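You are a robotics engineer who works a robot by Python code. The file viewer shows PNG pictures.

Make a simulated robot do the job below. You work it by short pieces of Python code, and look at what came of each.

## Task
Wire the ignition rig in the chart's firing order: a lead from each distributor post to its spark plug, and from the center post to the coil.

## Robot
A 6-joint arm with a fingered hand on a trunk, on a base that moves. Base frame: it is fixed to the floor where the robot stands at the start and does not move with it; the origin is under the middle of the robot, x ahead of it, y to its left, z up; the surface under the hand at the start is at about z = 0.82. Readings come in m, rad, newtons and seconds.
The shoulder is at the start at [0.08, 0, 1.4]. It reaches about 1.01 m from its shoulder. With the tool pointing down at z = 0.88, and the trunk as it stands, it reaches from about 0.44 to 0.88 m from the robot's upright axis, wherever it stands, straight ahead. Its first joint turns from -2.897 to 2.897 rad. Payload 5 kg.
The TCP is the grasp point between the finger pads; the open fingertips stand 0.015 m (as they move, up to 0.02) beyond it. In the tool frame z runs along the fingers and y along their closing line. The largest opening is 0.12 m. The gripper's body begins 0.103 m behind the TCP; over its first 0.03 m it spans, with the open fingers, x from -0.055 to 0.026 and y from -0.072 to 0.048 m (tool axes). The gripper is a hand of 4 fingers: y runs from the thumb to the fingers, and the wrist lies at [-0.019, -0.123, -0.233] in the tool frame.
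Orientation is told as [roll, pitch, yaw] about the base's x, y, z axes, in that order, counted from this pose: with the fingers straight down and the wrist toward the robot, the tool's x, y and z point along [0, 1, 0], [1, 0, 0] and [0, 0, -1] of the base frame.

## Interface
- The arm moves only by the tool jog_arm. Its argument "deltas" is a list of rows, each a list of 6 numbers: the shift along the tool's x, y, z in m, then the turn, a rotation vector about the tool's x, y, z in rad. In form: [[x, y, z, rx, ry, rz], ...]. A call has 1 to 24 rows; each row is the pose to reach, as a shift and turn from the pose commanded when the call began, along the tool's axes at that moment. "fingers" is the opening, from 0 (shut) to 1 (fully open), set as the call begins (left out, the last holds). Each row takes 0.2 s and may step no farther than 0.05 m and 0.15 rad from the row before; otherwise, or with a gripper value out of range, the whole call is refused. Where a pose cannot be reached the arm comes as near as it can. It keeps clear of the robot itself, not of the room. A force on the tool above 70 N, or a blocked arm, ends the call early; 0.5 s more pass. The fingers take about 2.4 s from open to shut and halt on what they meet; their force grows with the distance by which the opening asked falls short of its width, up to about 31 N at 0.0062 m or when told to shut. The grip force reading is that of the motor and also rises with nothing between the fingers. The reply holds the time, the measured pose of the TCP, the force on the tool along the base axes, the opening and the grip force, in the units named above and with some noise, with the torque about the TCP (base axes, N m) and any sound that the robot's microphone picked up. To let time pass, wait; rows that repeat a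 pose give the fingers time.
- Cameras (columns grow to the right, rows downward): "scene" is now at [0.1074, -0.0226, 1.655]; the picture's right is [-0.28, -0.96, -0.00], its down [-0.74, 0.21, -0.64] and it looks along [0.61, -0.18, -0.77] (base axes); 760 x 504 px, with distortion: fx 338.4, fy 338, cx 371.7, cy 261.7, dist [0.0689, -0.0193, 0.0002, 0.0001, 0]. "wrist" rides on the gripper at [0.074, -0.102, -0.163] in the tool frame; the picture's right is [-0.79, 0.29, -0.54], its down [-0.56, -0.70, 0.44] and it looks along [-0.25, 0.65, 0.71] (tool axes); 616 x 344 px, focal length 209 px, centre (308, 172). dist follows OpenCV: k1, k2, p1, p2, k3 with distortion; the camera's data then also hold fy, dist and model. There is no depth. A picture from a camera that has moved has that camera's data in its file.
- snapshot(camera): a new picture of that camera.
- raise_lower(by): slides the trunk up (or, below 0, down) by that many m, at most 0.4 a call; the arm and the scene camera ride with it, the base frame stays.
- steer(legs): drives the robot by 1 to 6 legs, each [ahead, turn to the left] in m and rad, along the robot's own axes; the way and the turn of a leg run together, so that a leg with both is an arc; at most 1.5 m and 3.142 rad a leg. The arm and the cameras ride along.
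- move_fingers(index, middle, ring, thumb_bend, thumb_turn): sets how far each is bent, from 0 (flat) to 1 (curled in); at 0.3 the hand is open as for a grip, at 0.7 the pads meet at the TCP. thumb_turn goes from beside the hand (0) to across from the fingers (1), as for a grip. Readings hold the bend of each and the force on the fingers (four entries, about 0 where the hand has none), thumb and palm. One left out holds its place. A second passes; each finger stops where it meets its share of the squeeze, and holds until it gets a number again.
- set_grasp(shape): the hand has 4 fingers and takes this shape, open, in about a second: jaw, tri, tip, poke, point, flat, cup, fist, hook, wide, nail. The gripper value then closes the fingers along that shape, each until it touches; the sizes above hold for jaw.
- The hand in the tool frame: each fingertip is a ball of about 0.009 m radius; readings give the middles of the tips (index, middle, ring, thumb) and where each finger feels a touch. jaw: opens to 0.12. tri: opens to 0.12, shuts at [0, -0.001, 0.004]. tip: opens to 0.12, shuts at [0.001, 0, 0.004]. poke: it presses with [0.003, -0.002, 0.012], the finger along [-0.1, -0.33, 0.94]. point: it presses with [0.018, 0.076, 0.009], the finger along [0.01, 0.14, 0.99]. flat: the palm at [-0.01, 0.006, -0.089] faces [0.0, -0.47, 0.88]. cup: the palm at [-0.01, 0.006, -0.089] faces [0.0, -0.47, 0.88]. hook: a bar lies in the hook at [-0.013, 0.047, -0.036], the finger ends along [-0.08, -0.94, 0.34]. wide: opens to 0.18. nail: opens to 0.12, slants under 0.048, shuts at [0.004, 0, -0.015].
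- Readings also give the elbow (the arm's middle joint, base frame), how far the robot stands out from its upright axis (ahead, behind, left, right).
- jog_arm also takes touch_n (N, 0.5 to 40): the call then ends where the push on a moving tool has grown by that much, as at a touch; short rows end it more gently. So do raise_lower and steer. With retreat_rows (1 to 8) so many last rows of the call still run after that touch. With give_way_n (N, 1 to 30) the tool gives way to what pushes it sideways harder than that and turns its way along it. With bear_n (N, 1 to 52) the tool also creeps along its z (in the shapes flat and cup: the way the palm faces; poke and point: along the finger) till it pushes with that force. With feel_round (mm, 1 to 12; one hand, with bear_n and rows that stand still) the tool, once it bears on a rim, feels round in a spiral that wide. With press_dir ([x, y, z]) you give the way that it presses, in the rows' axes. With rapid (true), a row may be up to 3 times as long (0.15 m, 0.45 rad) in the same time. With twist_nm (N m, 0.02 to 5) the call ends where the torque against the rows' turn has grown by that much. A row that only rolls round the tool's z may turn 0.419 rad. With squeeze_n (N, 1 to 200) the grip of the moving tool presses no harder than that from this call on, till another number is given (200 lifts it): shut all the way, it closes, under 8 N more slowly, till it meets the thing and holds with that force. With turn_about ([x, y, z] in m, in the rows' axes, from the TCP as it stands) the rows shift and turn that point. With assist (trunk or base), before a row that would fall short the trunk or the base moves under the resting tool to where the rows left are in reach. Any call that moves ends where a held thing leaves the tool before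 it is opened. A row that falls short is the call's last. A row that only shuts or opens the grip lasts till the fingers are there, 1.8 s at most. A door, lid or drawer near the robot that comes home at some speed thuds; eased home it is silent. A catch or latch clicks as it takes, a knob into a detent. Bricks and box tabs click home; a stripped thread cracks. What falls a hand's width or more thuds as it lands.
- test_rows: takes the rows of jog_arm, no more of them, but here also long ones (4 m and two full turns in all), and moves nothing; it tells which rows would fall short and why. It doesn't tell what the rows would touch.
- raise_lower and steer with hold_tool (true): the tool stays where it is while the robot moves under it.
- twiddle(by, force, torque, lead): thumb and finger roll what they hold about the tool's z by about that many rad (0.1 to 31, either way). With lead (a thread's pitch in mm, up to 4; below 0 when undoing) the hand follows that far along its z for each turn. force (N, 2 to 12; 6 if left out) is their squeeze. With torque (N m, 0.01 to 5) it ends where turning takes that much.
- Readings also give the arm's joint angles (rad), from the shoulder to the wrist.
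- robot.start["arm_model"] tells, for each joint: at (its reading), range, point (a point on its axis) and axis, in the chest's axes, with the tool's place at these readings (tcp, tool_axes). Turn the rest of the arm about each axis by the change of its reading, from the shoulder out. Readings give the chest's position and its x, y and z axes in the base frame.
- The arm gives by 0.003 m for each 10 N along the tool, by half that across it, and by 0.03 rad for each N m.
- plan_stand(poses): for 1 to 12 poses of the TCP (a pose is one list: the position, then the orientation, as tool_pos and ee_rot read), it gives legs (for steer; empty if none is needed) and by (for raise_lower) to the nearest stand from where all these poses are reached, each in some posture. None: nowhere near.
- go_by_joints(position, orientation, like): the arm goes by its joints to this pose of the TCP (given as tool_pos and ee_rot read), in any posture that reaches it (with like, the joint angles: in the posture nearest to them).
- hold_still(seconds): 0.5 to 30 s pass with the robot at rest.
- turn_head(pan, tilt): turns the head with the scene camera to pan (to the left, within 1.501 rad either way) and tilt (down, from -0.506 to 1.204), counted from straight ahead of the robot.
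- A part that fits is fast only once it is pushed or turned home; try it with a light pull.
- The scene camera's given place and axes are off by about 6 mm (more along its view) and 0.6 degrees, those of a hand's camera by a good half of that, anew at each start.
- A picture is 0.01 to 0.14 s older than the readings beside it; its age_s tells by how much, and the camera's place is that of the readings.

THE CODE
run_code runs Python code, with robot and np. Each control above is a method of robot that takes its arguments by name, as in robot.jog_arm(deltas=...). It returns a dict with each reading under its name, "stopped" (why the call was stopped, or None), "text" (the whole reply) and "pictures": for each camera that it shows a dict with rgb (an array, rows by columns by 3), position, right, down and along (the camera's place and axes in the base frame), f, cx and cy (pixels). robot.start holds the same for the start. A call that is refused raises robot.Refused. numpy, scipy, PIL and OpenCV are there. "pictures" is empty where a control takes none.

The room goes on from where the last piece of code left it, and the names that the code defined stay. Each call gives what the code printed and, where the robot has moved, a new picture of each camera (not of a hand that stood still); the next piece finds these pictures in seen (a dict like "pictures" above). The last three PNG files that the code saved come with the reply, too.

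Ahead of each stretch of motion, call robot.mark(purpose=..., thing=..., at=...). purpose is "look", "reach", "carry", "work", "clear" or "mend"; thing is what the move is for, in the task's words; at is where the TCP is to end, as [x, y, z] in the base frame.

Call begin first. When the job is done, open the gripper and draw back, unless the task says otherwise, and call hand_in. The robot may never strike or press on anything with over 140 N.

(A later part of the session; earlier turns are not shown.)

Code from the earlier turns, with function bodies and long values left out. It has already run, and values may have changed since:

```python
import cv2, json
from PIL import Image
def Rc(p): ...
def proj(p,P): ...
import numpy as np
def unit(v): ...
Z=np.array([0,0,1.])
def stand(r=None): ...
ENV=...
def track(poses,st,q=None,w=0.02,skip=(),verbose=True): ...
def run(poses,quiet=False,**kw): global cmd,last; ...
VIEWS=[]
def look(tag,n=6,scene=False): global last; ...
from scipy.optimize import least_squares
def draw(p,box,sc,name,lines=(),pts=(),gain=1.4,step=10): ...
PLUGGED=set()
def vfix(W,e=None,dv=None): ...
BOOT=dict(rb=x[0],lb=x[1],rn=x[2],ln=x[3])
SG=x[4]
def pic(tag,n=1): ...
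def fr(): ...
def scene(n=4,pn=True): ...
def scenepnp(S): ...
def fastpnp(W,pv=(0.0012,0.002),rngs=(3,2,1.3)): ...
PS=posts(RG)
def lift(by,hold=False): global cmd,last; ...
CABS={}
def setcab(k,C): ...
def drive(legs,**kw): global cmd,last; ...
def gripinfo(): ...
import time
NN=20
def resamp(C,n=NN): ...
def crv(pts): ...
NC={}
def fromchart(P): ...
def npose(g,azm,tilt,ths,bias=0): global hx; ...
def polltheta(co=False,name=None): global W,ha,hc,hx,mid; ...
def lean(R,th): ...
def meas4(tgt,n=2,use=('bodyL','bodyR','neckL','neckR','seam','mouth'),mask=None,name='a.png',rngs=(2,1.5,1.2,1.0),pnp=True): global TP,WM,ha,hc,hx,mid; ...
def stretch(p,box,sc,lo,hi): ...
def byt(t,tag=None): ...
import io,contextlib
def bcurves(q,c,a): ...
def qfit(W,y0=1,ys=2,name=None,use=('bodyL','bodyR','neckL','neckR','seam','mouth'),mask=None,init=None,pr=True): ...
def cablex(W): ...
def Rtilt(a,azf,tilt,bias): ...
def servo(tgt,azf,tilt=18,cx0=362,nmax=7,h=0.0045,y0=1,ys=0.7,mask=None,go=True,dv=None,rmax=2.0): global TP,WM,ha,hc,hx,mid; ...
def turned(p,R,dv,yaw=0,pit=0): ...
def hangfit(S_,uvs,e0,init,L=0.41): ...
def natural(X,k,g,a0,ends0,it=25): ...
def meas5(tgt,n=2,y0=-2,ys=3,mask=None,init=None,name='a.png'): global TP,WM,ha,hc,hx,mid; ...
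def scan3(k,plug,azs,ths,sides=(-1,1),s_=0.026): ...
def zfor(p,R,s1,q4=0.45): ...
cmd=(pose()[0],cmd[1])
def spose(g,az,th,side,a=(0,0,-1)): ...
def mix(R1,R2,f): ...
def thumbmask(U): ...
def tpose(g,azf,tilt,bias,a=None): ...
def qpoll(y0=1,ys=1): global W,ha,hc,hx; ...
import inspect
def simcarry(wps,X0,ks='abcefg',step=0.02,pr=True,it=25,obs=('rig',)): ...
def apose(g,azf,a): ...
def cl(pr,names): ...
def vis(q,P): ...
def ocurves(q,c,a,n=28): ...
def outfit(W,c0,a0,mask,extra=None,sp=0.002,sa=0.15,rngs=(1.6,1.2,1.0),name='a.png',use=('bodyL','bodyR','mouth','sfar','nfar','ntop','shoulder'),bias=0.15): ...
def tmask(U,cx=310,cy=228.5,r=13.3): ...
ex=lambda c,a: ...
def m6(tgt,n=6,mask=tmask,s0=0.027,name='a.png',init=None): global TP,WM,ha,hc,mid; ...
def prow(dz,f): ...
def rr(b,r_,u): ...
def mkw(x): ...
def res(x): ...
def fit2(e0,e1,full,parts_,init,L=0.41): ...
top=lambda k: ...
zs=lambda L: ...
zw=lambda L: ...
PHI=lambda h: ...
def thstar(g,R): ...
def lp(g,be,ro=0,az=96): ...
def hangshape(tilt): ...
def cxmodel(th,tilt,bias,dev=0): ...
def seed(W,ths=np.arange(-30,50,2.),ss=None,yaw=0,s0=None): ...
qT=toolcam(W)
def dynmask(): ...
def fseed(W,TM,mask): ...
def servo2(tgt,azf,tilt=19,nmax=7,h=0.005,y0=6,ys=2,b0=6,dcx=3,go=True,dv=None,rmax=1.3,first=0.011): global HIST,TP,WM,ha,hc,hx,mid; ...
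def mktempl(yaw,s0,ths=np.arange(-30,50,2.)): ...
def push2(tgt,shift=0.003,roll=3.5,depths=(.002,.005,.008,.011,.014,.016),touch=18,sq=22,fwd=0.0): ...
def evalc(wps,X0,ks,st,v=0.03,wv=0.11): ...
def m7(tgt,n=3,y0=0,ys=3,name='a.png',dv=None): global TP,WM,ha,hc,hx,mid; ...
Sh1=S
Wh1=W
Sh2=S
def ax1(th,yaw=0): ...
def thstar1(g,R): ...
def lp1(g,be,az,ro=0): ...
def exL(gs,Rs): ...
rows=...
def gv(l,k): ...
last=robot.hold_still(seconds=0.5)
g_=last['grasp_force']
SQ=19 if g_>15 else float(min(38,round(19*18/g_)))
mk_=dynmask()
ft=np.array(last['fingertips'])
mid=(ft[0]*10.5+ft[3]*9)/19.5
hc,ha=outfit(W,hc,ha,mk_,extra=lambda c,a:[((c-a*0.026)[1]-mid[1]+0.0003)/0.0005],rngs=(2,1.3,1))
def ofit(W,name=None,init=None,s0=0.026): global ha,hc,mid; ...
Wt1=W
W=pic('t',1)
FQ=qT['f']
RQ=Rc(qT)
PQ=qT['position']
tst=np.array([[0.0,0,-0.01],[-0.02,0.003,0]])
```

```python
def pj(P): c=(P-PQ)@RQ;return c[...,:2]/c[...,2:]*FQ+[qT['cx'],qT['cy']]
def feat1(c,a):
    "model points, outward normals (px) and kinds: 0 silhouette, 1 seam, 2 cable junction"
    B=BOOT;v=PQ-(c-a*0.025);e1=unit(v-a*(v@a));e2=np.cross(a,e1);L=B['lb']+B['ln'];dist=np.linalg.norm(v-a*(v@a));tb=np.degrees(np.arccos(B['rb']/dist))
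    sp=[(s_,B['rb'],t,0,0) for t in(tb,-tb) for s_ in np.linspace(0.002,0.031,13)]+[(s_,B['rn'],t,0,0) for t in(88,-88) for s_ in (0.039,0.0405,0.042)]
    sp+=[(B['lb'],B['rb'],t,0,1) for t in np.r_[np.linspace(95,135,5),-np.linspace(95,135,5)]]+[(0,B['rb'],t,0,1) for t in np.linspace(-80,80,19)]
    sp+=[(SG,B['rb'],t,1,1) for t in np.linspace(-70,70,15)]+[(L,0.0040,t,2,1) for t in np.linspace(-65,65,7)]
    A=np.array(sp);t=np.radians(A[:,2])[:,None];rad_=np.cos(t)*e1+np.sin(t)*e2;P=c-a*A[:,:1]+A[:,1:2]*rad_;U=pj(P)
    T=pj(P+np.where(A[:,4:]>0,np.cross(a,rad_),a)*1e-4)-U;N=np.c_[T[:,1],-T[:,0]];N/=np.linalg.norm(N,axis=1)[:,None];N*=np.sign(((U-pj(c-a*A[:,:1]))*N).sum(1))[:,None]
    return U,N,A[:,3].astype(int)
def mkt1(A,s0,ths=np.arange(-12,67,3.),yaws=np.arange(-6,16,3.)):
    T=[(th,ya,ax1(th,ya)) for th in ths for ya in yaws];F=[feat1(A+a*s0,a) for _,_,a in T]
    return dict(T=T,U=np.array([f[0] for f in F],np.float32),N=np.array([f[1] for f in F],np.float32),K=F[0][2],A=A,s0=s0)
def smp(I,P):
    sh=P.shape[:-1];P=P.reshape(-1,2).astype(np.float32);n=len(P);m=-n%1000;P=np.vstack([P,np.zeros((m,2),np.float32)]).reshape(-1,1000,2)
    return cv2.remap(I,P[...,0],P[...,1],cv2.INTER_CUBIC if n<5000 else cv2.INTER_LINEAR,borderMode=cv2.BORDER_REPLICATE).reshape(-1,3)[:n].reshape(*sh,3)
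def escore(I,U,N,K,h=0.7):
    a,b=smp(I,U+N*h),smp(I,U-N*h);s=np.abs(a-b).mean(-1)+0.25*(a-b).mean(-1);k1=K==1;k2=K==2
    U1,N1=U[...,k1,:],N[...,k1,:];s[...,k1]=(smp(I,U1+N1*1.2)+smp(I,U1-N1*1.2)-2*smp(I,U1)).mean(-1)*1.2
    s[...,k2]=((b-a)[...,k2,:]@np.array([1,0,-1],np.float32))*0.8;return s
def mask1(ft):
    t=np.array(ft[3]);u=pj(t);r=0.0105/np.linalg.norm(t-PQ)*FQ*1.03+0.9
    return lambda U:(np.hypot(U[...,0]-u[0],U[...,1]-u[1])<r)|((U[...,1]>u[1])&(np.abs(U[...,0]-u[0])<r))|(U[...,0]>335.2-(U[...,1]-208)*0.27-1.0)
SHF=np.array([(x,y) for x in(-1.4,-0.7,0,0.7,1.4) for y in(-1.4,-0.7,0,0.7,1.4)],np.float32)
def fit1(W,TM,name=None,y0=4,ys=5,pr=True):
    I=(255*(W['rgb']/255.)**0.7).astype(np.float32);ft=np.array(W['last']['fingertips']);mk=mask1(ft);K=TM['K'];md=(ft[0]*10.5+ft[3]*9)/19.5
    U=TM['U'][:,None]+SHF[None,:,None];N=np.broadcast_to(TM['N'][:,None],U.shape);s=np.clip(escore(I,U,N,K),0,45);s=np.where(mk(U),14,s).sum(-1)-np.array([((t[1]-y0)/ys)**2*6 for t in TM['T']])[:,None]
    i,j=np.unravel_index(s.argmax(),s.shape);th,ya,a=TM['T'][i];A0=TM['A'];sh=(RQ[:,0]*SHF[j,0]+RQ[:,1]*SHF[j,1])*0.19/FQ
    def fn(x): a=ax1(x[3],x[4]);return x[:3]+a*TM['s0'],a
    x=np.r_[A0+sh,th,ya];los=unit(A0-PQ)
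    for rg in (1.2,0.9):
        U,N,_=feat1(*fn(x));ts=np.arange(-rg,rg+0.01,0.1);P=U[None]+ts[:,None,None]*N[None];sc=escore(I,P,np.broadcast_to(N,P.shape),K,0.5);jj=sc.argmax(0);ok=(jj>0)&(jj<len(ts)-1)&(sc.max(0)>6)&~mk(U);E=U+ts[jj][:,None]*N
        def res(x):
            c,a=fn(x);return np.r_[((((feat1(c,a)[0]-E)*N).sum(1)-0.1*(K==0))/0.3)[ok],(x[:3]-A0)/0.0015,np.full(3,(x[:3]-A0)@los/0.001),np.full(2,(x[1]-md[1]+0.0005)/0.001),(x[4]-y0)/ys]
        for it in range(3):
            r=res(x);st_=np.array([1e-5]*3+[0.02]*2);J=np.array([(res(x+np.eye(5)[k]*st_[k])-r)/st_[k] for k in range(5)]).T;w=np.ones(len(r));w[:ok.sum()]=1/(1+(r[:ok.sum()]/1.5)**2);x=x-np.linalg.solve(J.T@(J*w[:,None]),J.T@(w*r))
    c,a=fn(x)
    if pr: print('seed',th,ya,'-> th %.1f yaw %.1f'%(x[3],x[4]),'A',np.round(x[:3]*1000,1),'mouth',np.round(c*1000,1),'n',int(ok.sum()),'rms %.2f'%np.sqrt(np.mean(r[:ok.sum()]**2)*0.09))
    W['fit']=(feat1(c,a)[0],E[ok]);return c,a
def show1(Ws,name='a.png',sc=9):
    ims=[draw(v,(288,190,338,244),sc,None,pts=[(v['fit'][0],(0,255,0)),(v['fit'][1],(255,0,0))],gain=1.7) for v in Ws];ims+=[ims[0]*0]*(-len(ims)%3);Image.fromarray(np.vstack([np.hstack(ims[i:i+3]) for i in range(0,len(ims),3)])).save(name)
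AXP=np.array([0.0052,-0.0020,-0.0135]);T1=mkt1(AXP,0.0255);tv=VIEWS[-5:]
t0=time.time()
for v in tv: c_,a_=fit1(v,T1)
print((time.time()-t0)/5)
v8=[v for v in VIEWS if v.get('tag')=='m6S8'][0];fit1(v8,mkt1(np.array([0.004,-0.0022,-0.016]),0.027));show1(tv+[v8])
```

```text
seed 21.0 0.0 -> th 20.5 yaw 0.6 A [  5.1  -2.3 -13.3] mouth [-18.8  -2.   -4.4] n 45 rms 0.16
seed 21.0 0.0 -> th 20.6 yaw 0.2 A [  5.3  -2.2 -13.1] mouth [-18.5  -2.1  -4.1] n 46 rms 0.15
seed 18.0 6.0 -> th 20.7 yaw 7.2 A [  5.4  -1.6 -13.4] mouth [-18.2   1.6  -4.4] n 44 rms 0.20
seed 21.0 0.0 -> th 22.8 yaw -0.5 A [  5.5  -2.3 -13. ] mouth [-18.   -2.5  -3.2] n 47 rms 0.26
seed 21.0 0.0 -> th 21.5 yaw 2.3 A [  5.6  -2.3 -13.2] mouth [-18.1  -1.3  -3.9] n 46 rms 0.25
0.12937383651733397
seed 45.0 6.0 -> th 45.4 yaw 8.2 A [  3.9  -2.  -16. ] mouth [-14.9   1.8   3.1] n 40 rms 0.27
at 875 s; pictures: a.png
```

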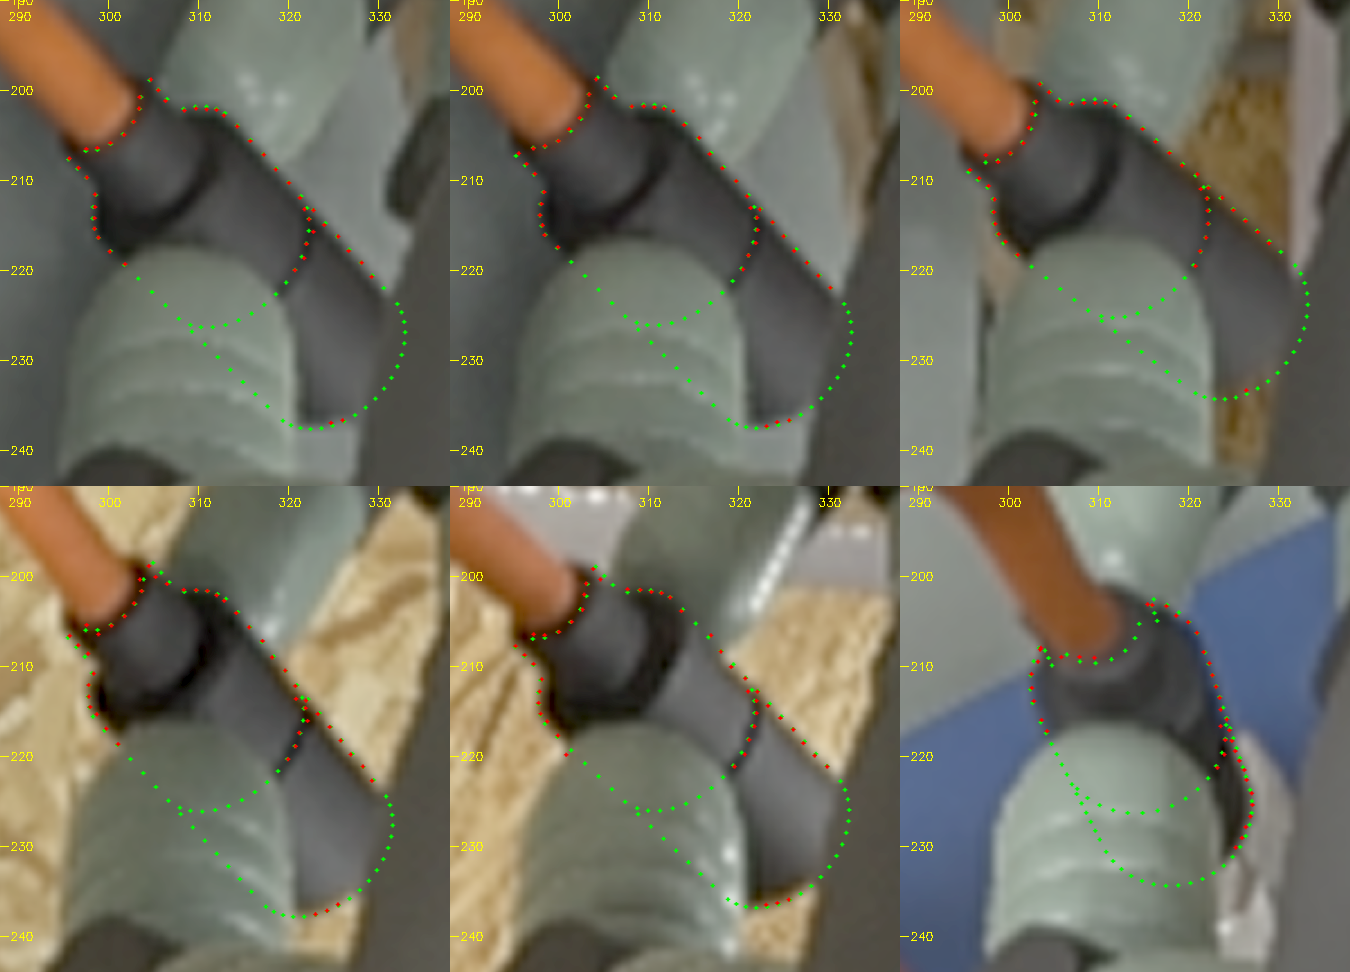

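```python
AXP=np.array([0.0055,-0.0022,-0.0132]);T1=mkt1(AXP,0.0255)
drive([[-0.46,0]]);W=pic('t',1);hc,ha=fit1(W,T1)
lift(1.345-stand()[3]);st=stand();W=pic('t',1);hc,ha=fit1(W,T1);show1(VIEWS[-2:]);print(last['grasp_force'],last['finger forces'],np.round(last['joint angles'],2))
```

```text
stand [-0.2361  0.27   -0.6491  1.4087] None
t 881.2 stop None pos [ 0.244  -0.3592  1.3666] err [ 1.8  0.8 -1.6] [-0.003  0.003 -0.004] F [-0.4, 0.5, -0.6] w 0.0096 gf 13.9
   {'touch': [[0.0046, 0.0057, -0.014], None, None, [0.0027, -0.0105, -0.0166]]}
seed 21.0 3.0 -> th 20.2 yaw 2.6 A [  5.5  -2.3 -13.2] mouth [-18.4  -1.1  -4.4] n 46 rms 0.19
t 882.8 stop None pos [ 0.2433 -0.3596  1.303 ] err [ 1.1  0.4 -1.5] [-0.005  0.005 -0.004] F [-0.6, 0.1, 0.3] w 0.0097 gf 14.4
   {'touch': [[0.0051, 0.0061, -0.0147], None, None, [0.004, -0.0112, -0.0163]]}
seed 21.0 3.0 -> th 22.1 yaw 2.3 A [  6.1  -2.1 -12.9] mouth [-17.5  -1.1  -3.3] n 47 rms 0.23
14.4 [13.4, 0.0, 0.1, 0.0, 12.9, 0.1] [ 0.53  0.51  0.    1.72  1.76 -0.73 -2.42]
at 883 s; pictures: scene, wrist, a.png
```

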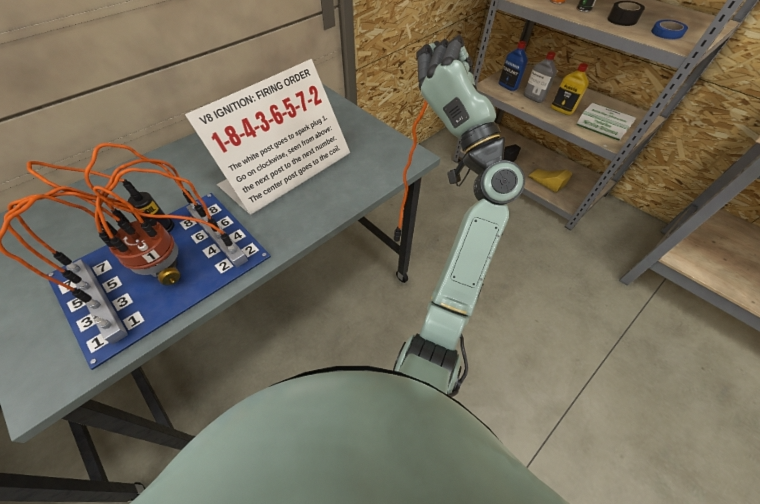

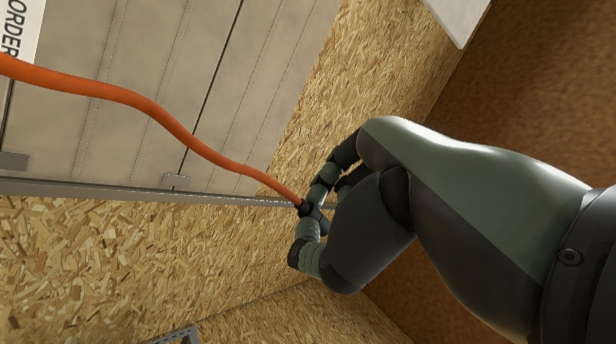

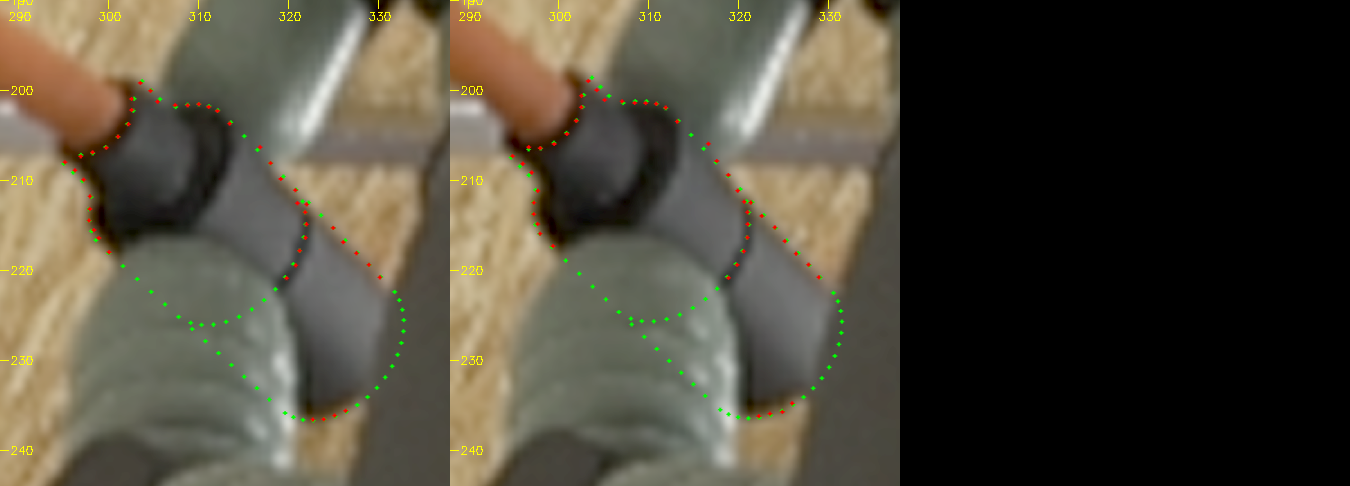

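```python
robot.mark(purpose="look",thing="rig and plug 1")
last=robot.turn_head(pan=0.62,tilt=0.95)
S=scene(8);print(scenepnp(S),np.round(S['dv']*1000,1));Sv=vfix(S)
Image.fromarray(draw(S,(250,90,480,300),5,None,lines=[(proj(Sv,CABS[k]),(0,255,0)) for k in 'adfg'],gain=1.2)).save('a.png')
```

```text
(309, 0.16313190542200998) [-2.2 -5.  -1.4 -3.5 -0.1  0.6]
at 885 s; pictures: scene, wrist, a.png
```

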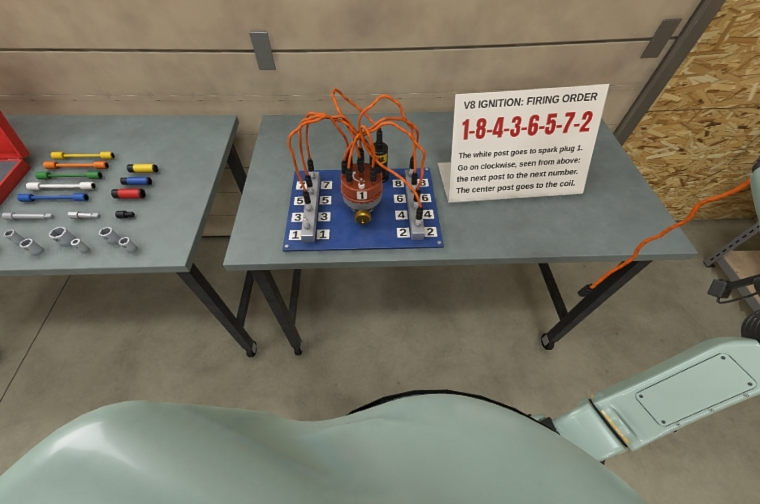

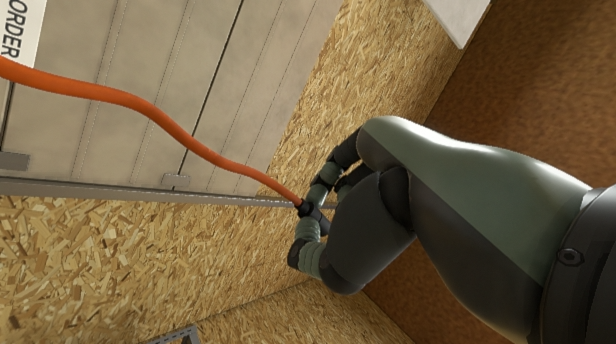

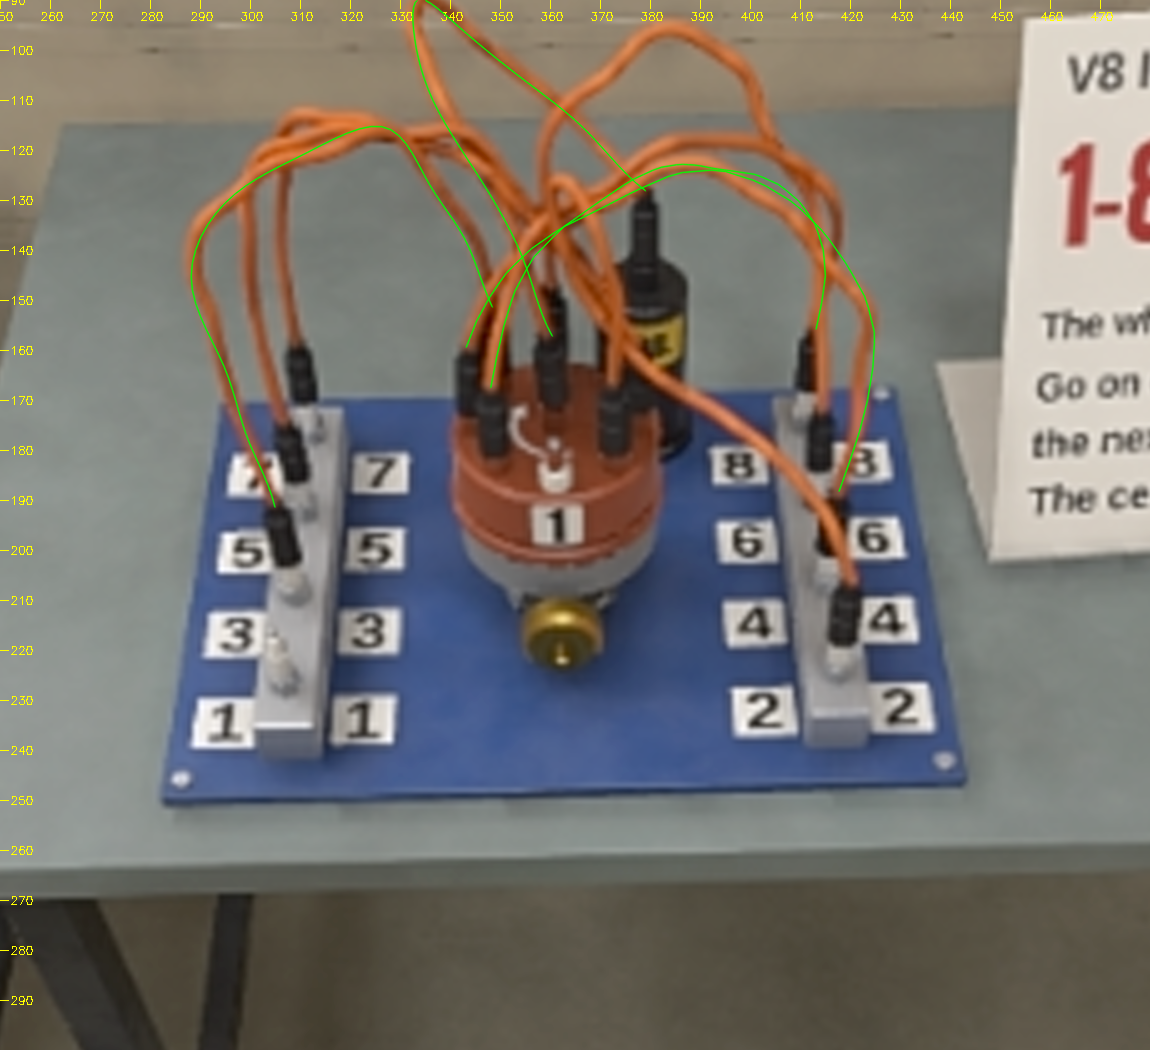

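```python
z1=lambda L:[(250+x/5,90+y/5) for x,y in L];z2=lambda L:[(230+x/5.5,110+y/5.5) for x,y in L]
uA=z1([(612,385),(615,300),(600,240),(580,195),(560,180),(550,200),(565,250),(600,310),(635,355),(690,400),(760,445),(815,505),(850,580)])
uB=z2([(568,510),(563,440),(540,380),(515,325),(495,302),(490,330),(510,380),(550,440),(590,490),(660,545),(730,605),(780,670),(812,740)])
init=crv([top('P7'),(0.578,0.235,1.07),(0.555,0.262,1.125),(0.51,0.25,1.10),(0.49,0.19,1.04),(0.50,0.125,0.98),top('S2')])
Chh=fit2(top('P7'),top('S2'),[(Sv,uA),(vfix(Sh1),uB)],[],init);print(np.round(Chh[::5],3));setcab('h',Chh);NC['h']=Chh
Image.fromarray(draw(Sh2,(0,330,260,504),4,None,lines=[(proj(vfix(Sh2),Chh),(0,255,0))],gain=1.2)).save('a.png')
Image.fromarray(draw(S,(250,90,480,300),5,None,lines=[(proj(Sv,Chh),(0,255,0))],gain=1.2)).save('b.png')
scan3('P0',[],range(-20,21,5),(0,10,20,30,40))
```

```text
[[0.578 0.231 1.01 ]
 [0.588 0.229 1.043]
 [0.603 0.239 1.072]
 [0.612 0.252 1.101]
 [0.585 0.256 1.11 ]
 [0.578 0.247 1.08 ]
 [0.584 0.236 1.048]
 [0.58  0.215 1.021]
 [0.567 0.188 1.006]
 [0.548 0.16  0.996]
 [0.528 0.135 0.983]
 [0.512 0.116 0.959]]
P0 side -1 th 0 -5:0/c99/g12 0:2/c99/h12 5:0/c99/h10
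P0 side -1 th 10 -5:0/c99/g12 0:2/c99/h11 5:0/c99/h9
P0 side -1 th 20 -5:0/c99/g11 0:2/c99/h10 5:0/c99/h7
P0 side -1 th 30 -5:0/c99/g6 0:1/c99/g8 5:0/c99/h6
P0 side -1 th 40 -5:0/c99/g-1 0:1/c99/g0 5:0/c99/g1
P0 side 1 th 0 -5:0/c99/g10 0:2/c99/h12 5:0/c99/h10
P0 side 1 th 10 -5:0/c99/g9 0:2/c99/h11 5:0/c99/h9
P0 side 1 th 20 -5:0/c99/g8 0:2/c99/h10 5:0/c99/h8
P0 side 1 th 30 -5:0/c99/g7 0:2/c99/h9 5:0/c99/h6
P0 side 1 th 40 -5:0/c99/g6 0:1/c99/h7 5:0/c99/h5
at 885 s; pictures: a.png, b.png
```

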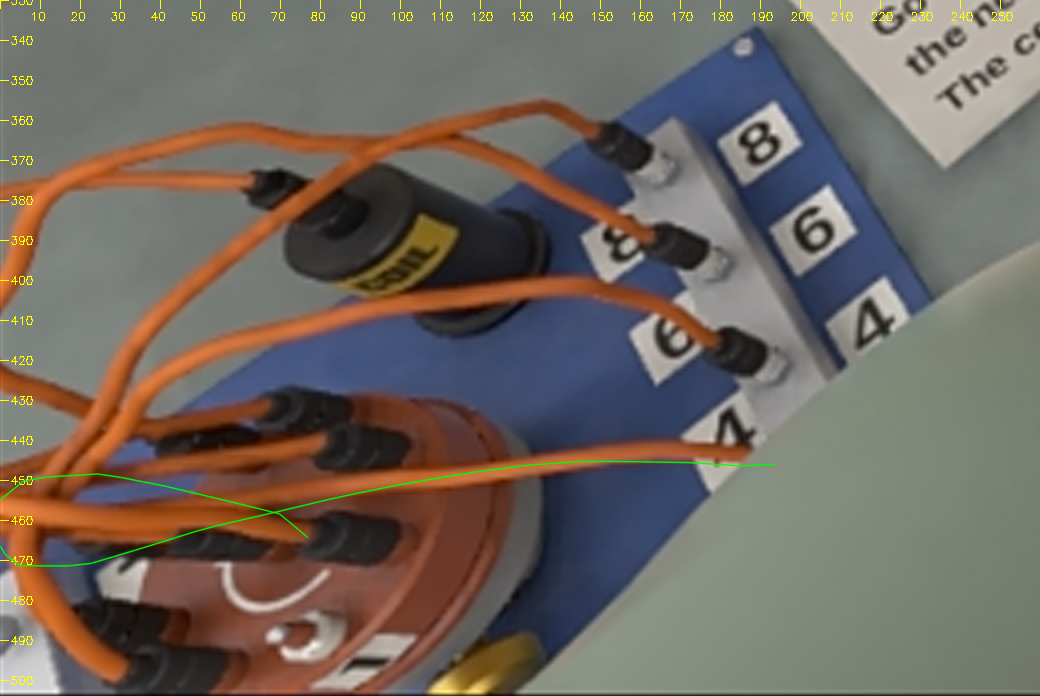

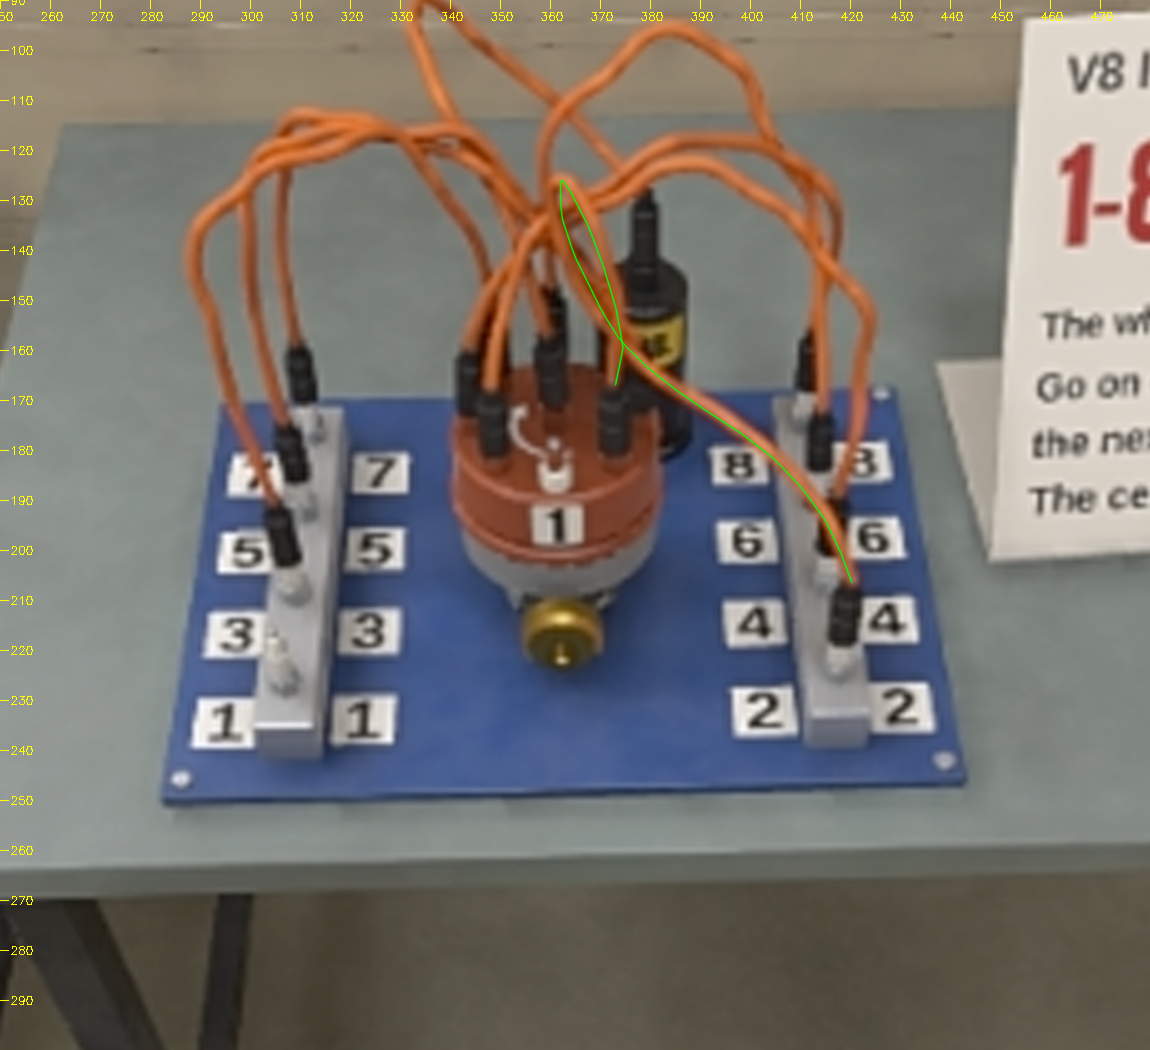

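```python
print(fastpnp(Sh2,pv=(0.004,0.005),rngs=(4,3,2,1.3)));z3=lambda L:[(x/4,330+y/4) for x,y in L]
pC=[(vfix(Sh2),z3([(750,455),(650,450),(500,467),(380,482),(250,495),(120,508)])),(vfix(Sh2),z3([(305,530),(230,520),(100,520),(10,511)]))]
def fit3(e0,e1,full,parts_,init,L=0.41,wb=12):
    pl=[(q_,resamp(np.c_[np.array(u,float),np.zeros(len(u))],200)[:,:2]) for q_,u in full];pp=[(q_,resamp(np.c_[np.array(u,float),np.zeros(len(u))],12)[:,:2]) for q_,u in parts_]
    def res(x):
        C=np.vstack([e0,x.reshape(-1,3),e1]);e=np.diff(C,axis=0);l=np.linalg.norm(e,axis=1);t=np.vstack([Z,e/l[:,None],-Z]);D=resamp(C,200);r=[(l-L/NN)/0.0002,np.diff(t,axis=0).ravel()*wb]
        for q_,u in pl: r+=[np.linalg.norm(proj(q_,C)[:,None]-u[None],axis=2).min(1)*1.5,np.linalg.norm(proj(q_,D)[:,None]-u[None,::12],axis=2).min(0)*1.5]
        for q_,u in pp: r.append(np.linalg.norm(u[:,None]-proj(q_,D)[None],axis=2).min(1)*1.0)
        return np.concatenate(r)
    o=least_squares(res,resamp(init,NN)[1:-1].ravel(),x_scale=0.01,max_nfev=60);print('cost',o.cost);return resamp(np.vstack([e0,o.x.reshape(-1,3),e1]),59)
init=crv([top('P7'),(0.572,0.232,1.07),(0.55,0.25,1.125),(0.515,0.255,1.115),(0.505,0.215,1.06),(0.503,0.14,1.0),top('S2')])
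Chh=fit3(top('P7'),top('S2'),[(Sv,uA),(vfix(Sh1),uB)],pC,init);print(np.round(Chh[::5],3));setcab('h',Chh);NC['h']=Chh
Image.fromarray(draw(Sh2,(0,330,260,504),4,None,lines=[(proj(vfix(Sh2),Chh),(0,255,0))],gain=1.2)).save('a.png')
Image.fromarray(draw(Wh1,(0,0,616,344),2,None,lines=[(vis(vfix(Wh1),Chh),(0,255,0))],gain=1.2,step=50)).save('b.png')
scan3('P0',[],range(-10,11,5),(0,10,20,30))
```

```text
(107, 0.11936464399119774)
cost 441.46328838111174
[[0.578 0.231 1.01 ]
 [0.582 0.231 1.044]
 [0.586 0.238 1.078]
 [0.591 0.247 1.111]
 [0.568 0.254 1.122]
 [0.557 0.241 1.095]
 [0.564 0.229 1.064]
 [0.57  0.214 1.033]
 [0.565 0.19  1.01 ]
 [0.55  0.162 0.995]
 [0.532 0.137 0.98 ]
 [0.515 0.117 0.958]]
P0 side -1 th 0 -5:0/c99/g12 0:2/c99/h12 5:0/c99/h10
P0 side -1 th 10 -5:0/c99/g12 0:2/c99/h11 5:0/c99/h9
P0 side -1 th 20 -5:0/c99/g11 0:2/c99/h10 5:0/c99/h7
P0 side -1 th 30 -5:0/c99/g6 0:1/c99/g8 5:0/c99/h6
P0 side 1 th 0 -5:0/c99/g10 0:2/c99/h12 5:0/c99/h10
P0 side 1 th 10 -5:0/c99/g9 0:2/c99/h11 5:0/c99/h9
P0 side 1 th 20 -5:0/c99/g8 0:2/c99/h10 5:0/c99/h8
P0 side 1 th 30 -5:0/c99/g7 0:2/c99/h9 5:0/c99/h6
at 885 s; pictures: a.png, b.png
```

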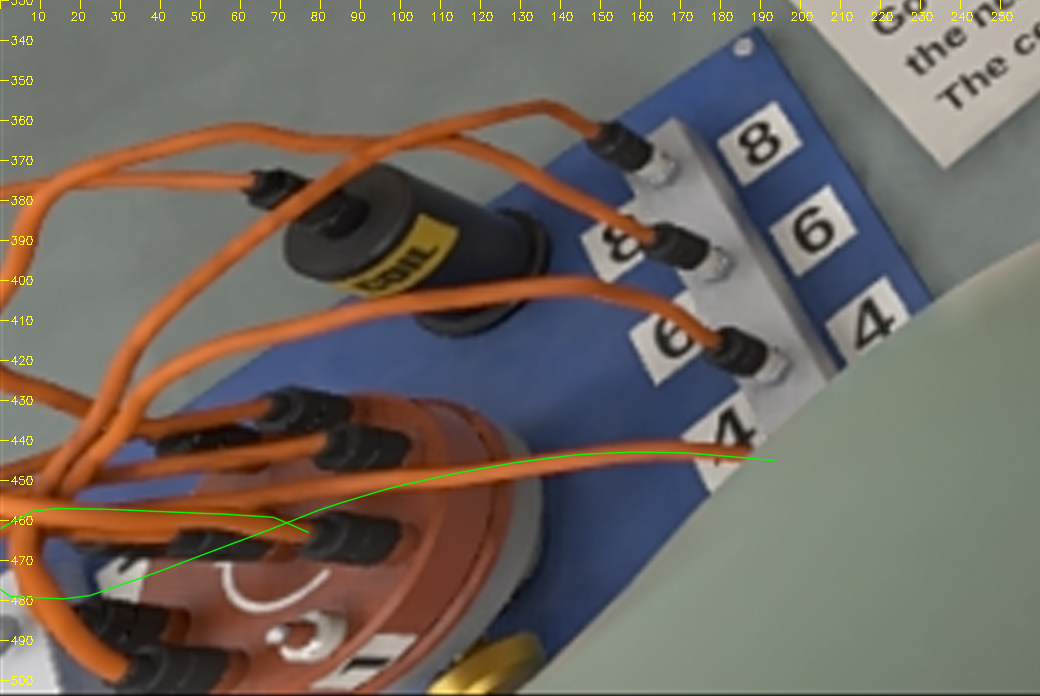

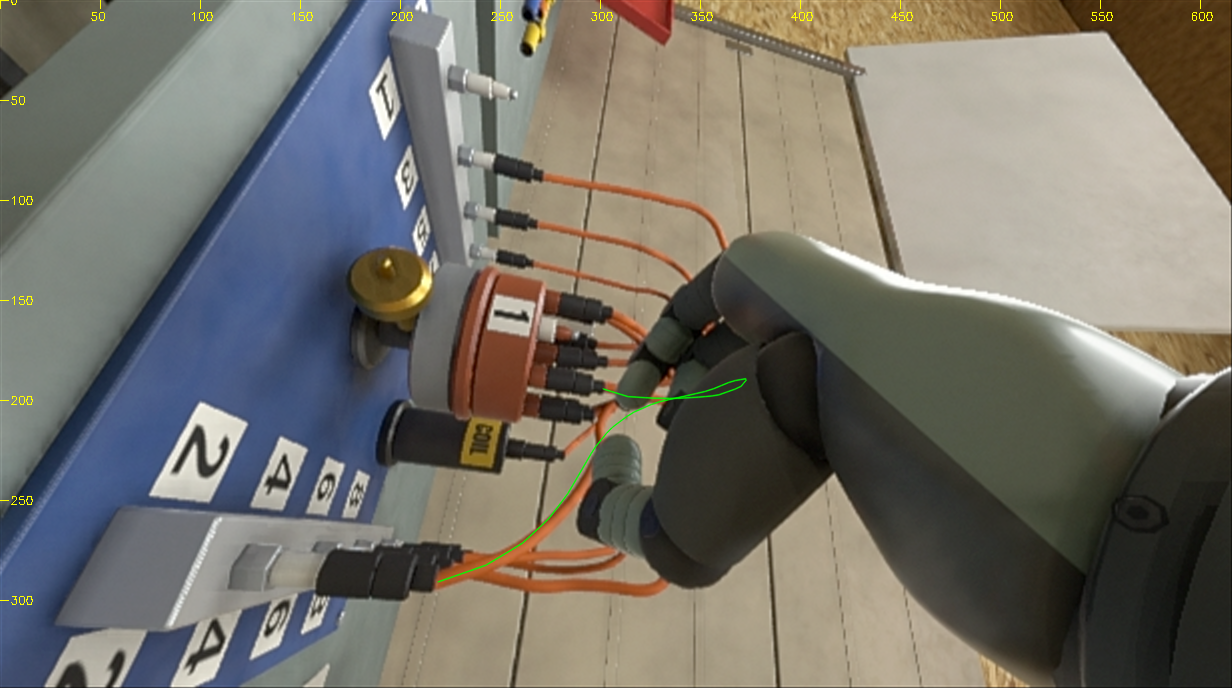

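```python
import inspect
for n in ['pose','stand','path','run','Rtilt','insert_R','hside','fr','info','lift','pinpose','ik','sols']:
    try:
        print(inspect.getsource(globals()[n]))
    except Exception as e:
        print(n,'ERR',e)
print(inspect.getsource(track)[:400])
print(PS, PLUGGED, ENV.keys())
print(cmd, hc, ha, AXP, stand())
```

```text
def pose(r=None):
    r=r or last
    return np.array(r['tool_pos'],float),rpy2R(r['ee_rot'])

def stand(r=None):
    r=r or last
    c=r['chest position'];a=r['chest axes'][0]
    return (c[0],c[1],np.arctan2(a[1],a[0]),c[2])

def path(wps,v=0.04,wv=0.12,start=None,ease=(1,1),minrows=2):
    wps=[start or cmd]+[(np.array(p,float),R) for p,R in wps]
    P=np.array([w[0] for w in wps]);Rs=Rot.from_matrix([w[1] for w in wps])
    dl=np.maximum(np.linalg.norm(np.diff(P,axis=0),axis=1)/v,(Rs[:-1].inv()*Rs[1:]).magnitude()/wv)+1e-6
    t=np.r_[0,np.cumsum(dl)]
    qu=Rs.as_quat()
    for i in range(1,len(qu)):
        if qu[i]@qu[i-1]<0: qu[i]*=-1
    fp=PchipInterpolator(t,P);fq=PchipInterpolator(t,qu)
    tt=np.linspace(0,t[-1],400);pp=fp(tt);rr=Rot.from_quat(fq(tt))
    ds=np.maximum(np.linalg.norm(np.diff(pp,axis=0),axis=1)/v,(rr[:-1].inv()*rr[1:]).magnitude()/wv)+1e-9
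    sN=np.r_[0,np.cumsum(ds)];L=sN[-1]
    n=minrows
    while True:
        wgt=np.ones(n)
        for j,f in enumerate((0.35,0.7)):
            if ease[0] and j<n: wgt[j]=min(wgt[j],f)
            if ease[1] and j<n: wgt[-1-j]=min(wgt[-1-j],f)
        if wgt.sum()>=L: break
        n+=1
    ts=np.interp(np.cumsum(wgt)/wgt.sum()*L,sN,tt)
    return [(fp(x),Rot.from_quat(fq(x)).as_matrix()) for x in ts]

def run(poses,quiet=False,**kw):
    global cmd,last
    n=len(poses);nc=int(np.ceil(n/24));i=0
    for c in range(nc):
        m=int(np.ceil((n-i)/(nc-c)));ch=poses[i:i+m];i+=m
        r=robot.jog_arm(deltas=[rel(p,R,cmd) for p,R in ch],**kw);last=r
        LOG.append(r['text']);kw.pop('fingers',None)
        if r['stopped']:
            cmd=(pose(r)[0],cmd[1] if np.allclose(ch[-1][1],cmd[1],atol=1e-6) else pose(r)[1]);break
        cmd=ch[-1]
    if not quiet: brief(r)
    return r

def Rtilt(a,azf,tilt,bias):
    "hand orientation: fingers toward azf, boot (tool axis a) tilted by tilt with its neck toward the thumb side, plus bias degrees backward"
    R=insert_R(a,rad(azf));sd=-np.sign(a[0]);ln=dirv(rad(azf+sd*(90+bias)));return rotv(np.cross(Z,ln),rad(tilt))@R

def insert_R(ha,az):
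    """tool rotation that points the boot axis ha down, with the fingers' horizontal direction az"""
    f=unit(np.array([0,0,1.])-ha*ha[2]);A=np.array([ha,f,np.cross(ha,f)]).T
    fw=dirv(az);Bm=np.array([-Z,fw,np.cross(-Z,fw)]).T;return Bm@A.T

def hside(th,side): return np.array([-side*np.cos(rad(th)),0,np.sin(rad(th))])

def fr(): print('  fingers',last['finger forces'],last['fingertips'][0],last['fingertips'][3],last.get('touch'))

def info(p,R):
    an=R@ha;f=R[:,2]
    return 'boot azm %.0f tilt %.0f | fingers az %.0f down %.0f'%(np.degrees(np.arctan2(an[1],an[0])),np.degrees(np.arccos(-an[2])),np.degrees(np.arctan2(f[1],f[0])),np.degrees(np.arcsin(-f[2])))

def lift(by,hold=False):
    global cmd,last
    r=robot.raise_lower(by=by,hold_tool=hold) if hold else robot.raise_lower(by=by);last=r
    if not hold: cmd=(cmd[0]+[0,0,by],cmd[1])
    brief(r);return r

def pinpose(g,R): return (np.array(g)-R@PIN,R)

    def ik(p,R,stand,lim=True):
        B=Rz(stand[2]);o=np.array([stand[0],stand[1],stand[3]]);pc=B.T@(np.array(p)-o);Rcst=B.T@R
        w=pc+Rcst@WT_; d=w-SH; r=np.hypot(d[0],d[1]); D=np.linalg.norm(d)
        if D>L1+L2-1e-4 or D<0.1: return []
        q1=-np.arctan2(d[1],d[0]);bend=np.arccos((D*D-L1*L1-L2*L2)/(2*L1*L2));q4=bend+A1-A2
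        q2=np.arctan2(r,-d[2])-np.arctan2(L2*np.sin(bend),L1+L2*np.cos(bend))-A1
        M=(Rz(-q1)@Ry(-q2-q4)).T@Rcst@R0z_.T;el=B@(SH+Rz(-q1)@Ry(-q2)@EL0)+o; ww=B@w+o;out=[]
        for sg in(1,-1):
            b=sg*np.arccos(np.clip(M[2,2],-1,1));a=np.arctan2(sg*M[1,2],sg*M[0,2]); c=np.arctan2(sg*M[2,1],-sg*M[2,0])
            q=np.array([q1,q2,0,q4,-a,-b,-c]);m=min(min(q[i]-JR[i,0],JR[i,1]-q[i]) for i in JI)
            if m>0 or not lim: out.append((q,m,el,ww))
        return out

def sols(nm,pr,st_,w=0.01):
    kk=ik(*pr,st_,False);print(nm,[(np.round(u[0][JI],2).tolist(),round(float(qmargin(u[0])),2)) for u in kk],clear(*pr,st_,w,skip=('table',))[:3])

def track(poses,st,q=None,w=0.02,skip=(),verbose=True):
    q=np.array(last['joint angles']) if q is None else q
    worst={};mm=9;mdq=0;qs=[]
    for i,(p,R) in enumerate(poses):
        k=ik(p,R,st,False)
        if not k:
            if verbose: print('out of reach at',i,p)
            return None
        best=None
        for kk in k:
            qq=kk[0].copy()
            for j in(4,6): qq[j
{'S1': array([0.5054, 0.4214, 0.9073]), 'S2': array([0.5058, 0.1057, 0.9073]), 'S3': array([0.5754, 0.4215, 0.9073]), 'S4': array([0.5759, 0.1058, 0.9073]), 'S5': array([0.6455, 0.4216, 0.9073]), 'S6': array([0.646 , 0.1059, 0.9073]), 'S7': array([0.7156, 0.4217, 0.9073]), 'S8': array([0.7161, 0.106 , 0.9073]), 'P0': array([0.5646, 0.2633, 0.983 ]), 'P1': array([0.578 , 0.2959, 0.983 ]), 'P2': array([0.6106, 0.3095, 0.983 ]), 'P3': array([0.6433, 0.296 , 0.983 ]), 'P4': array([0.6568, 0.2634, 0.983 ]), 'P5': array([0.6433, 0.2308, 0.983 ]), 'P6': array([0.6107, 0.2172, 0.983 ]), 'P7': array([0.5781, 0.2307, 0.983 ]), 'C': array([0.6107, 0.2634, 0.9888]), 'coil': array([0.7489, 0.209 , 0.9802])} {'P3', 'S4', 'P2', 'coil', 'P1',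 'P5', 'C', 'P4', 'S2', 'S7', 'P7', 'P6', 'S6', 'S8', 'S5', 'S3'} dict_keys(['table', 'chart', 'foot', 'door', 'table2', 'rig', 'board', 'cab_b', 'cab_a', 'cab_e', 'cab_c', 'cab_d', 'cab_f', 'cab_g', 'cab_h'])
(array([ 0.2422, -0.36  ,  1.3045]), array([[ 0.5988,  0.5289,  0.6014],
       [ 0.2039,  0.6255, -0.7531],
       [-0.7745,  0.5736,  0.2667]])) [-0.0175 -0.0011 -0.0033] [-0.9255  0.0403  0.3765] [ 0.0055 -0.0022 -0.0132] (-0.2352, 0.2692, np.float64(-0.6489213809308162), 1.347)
at 885 s; pictures: none, as the robot has not moved
```

```python
W=look('i_hold',4);S=scene(4)
Image.fromarray(S['rgb']).resize((1520,1008),Image.LANCZOS).save('s.png')
Image.fromarray(W['rgb']).resize((1232,688),Image.LANCZOS).save('w.png')
hc,ha=fit1(W,T1);show1([W]);fr()
```

```text
seed 21.0 3.0 -> th 21.7 yaw 2.5 A [  6.1  -2.1 -12.9] mouth [-17.6  -1.   -3.5] n 47 rms 0.20
  fingers [13.3, 0.1, 0.0, 0.0, 12.8, 0.1] [0.0067, 0.0123, -0.0147] [0.0044, -0.0181, -0.0166] [[0.0057, 0.0054, -0.0143], None, None, [0.0044, -0.011, -0.0158]]
at 888 s; pictures: s.png, w.png, a.png
```

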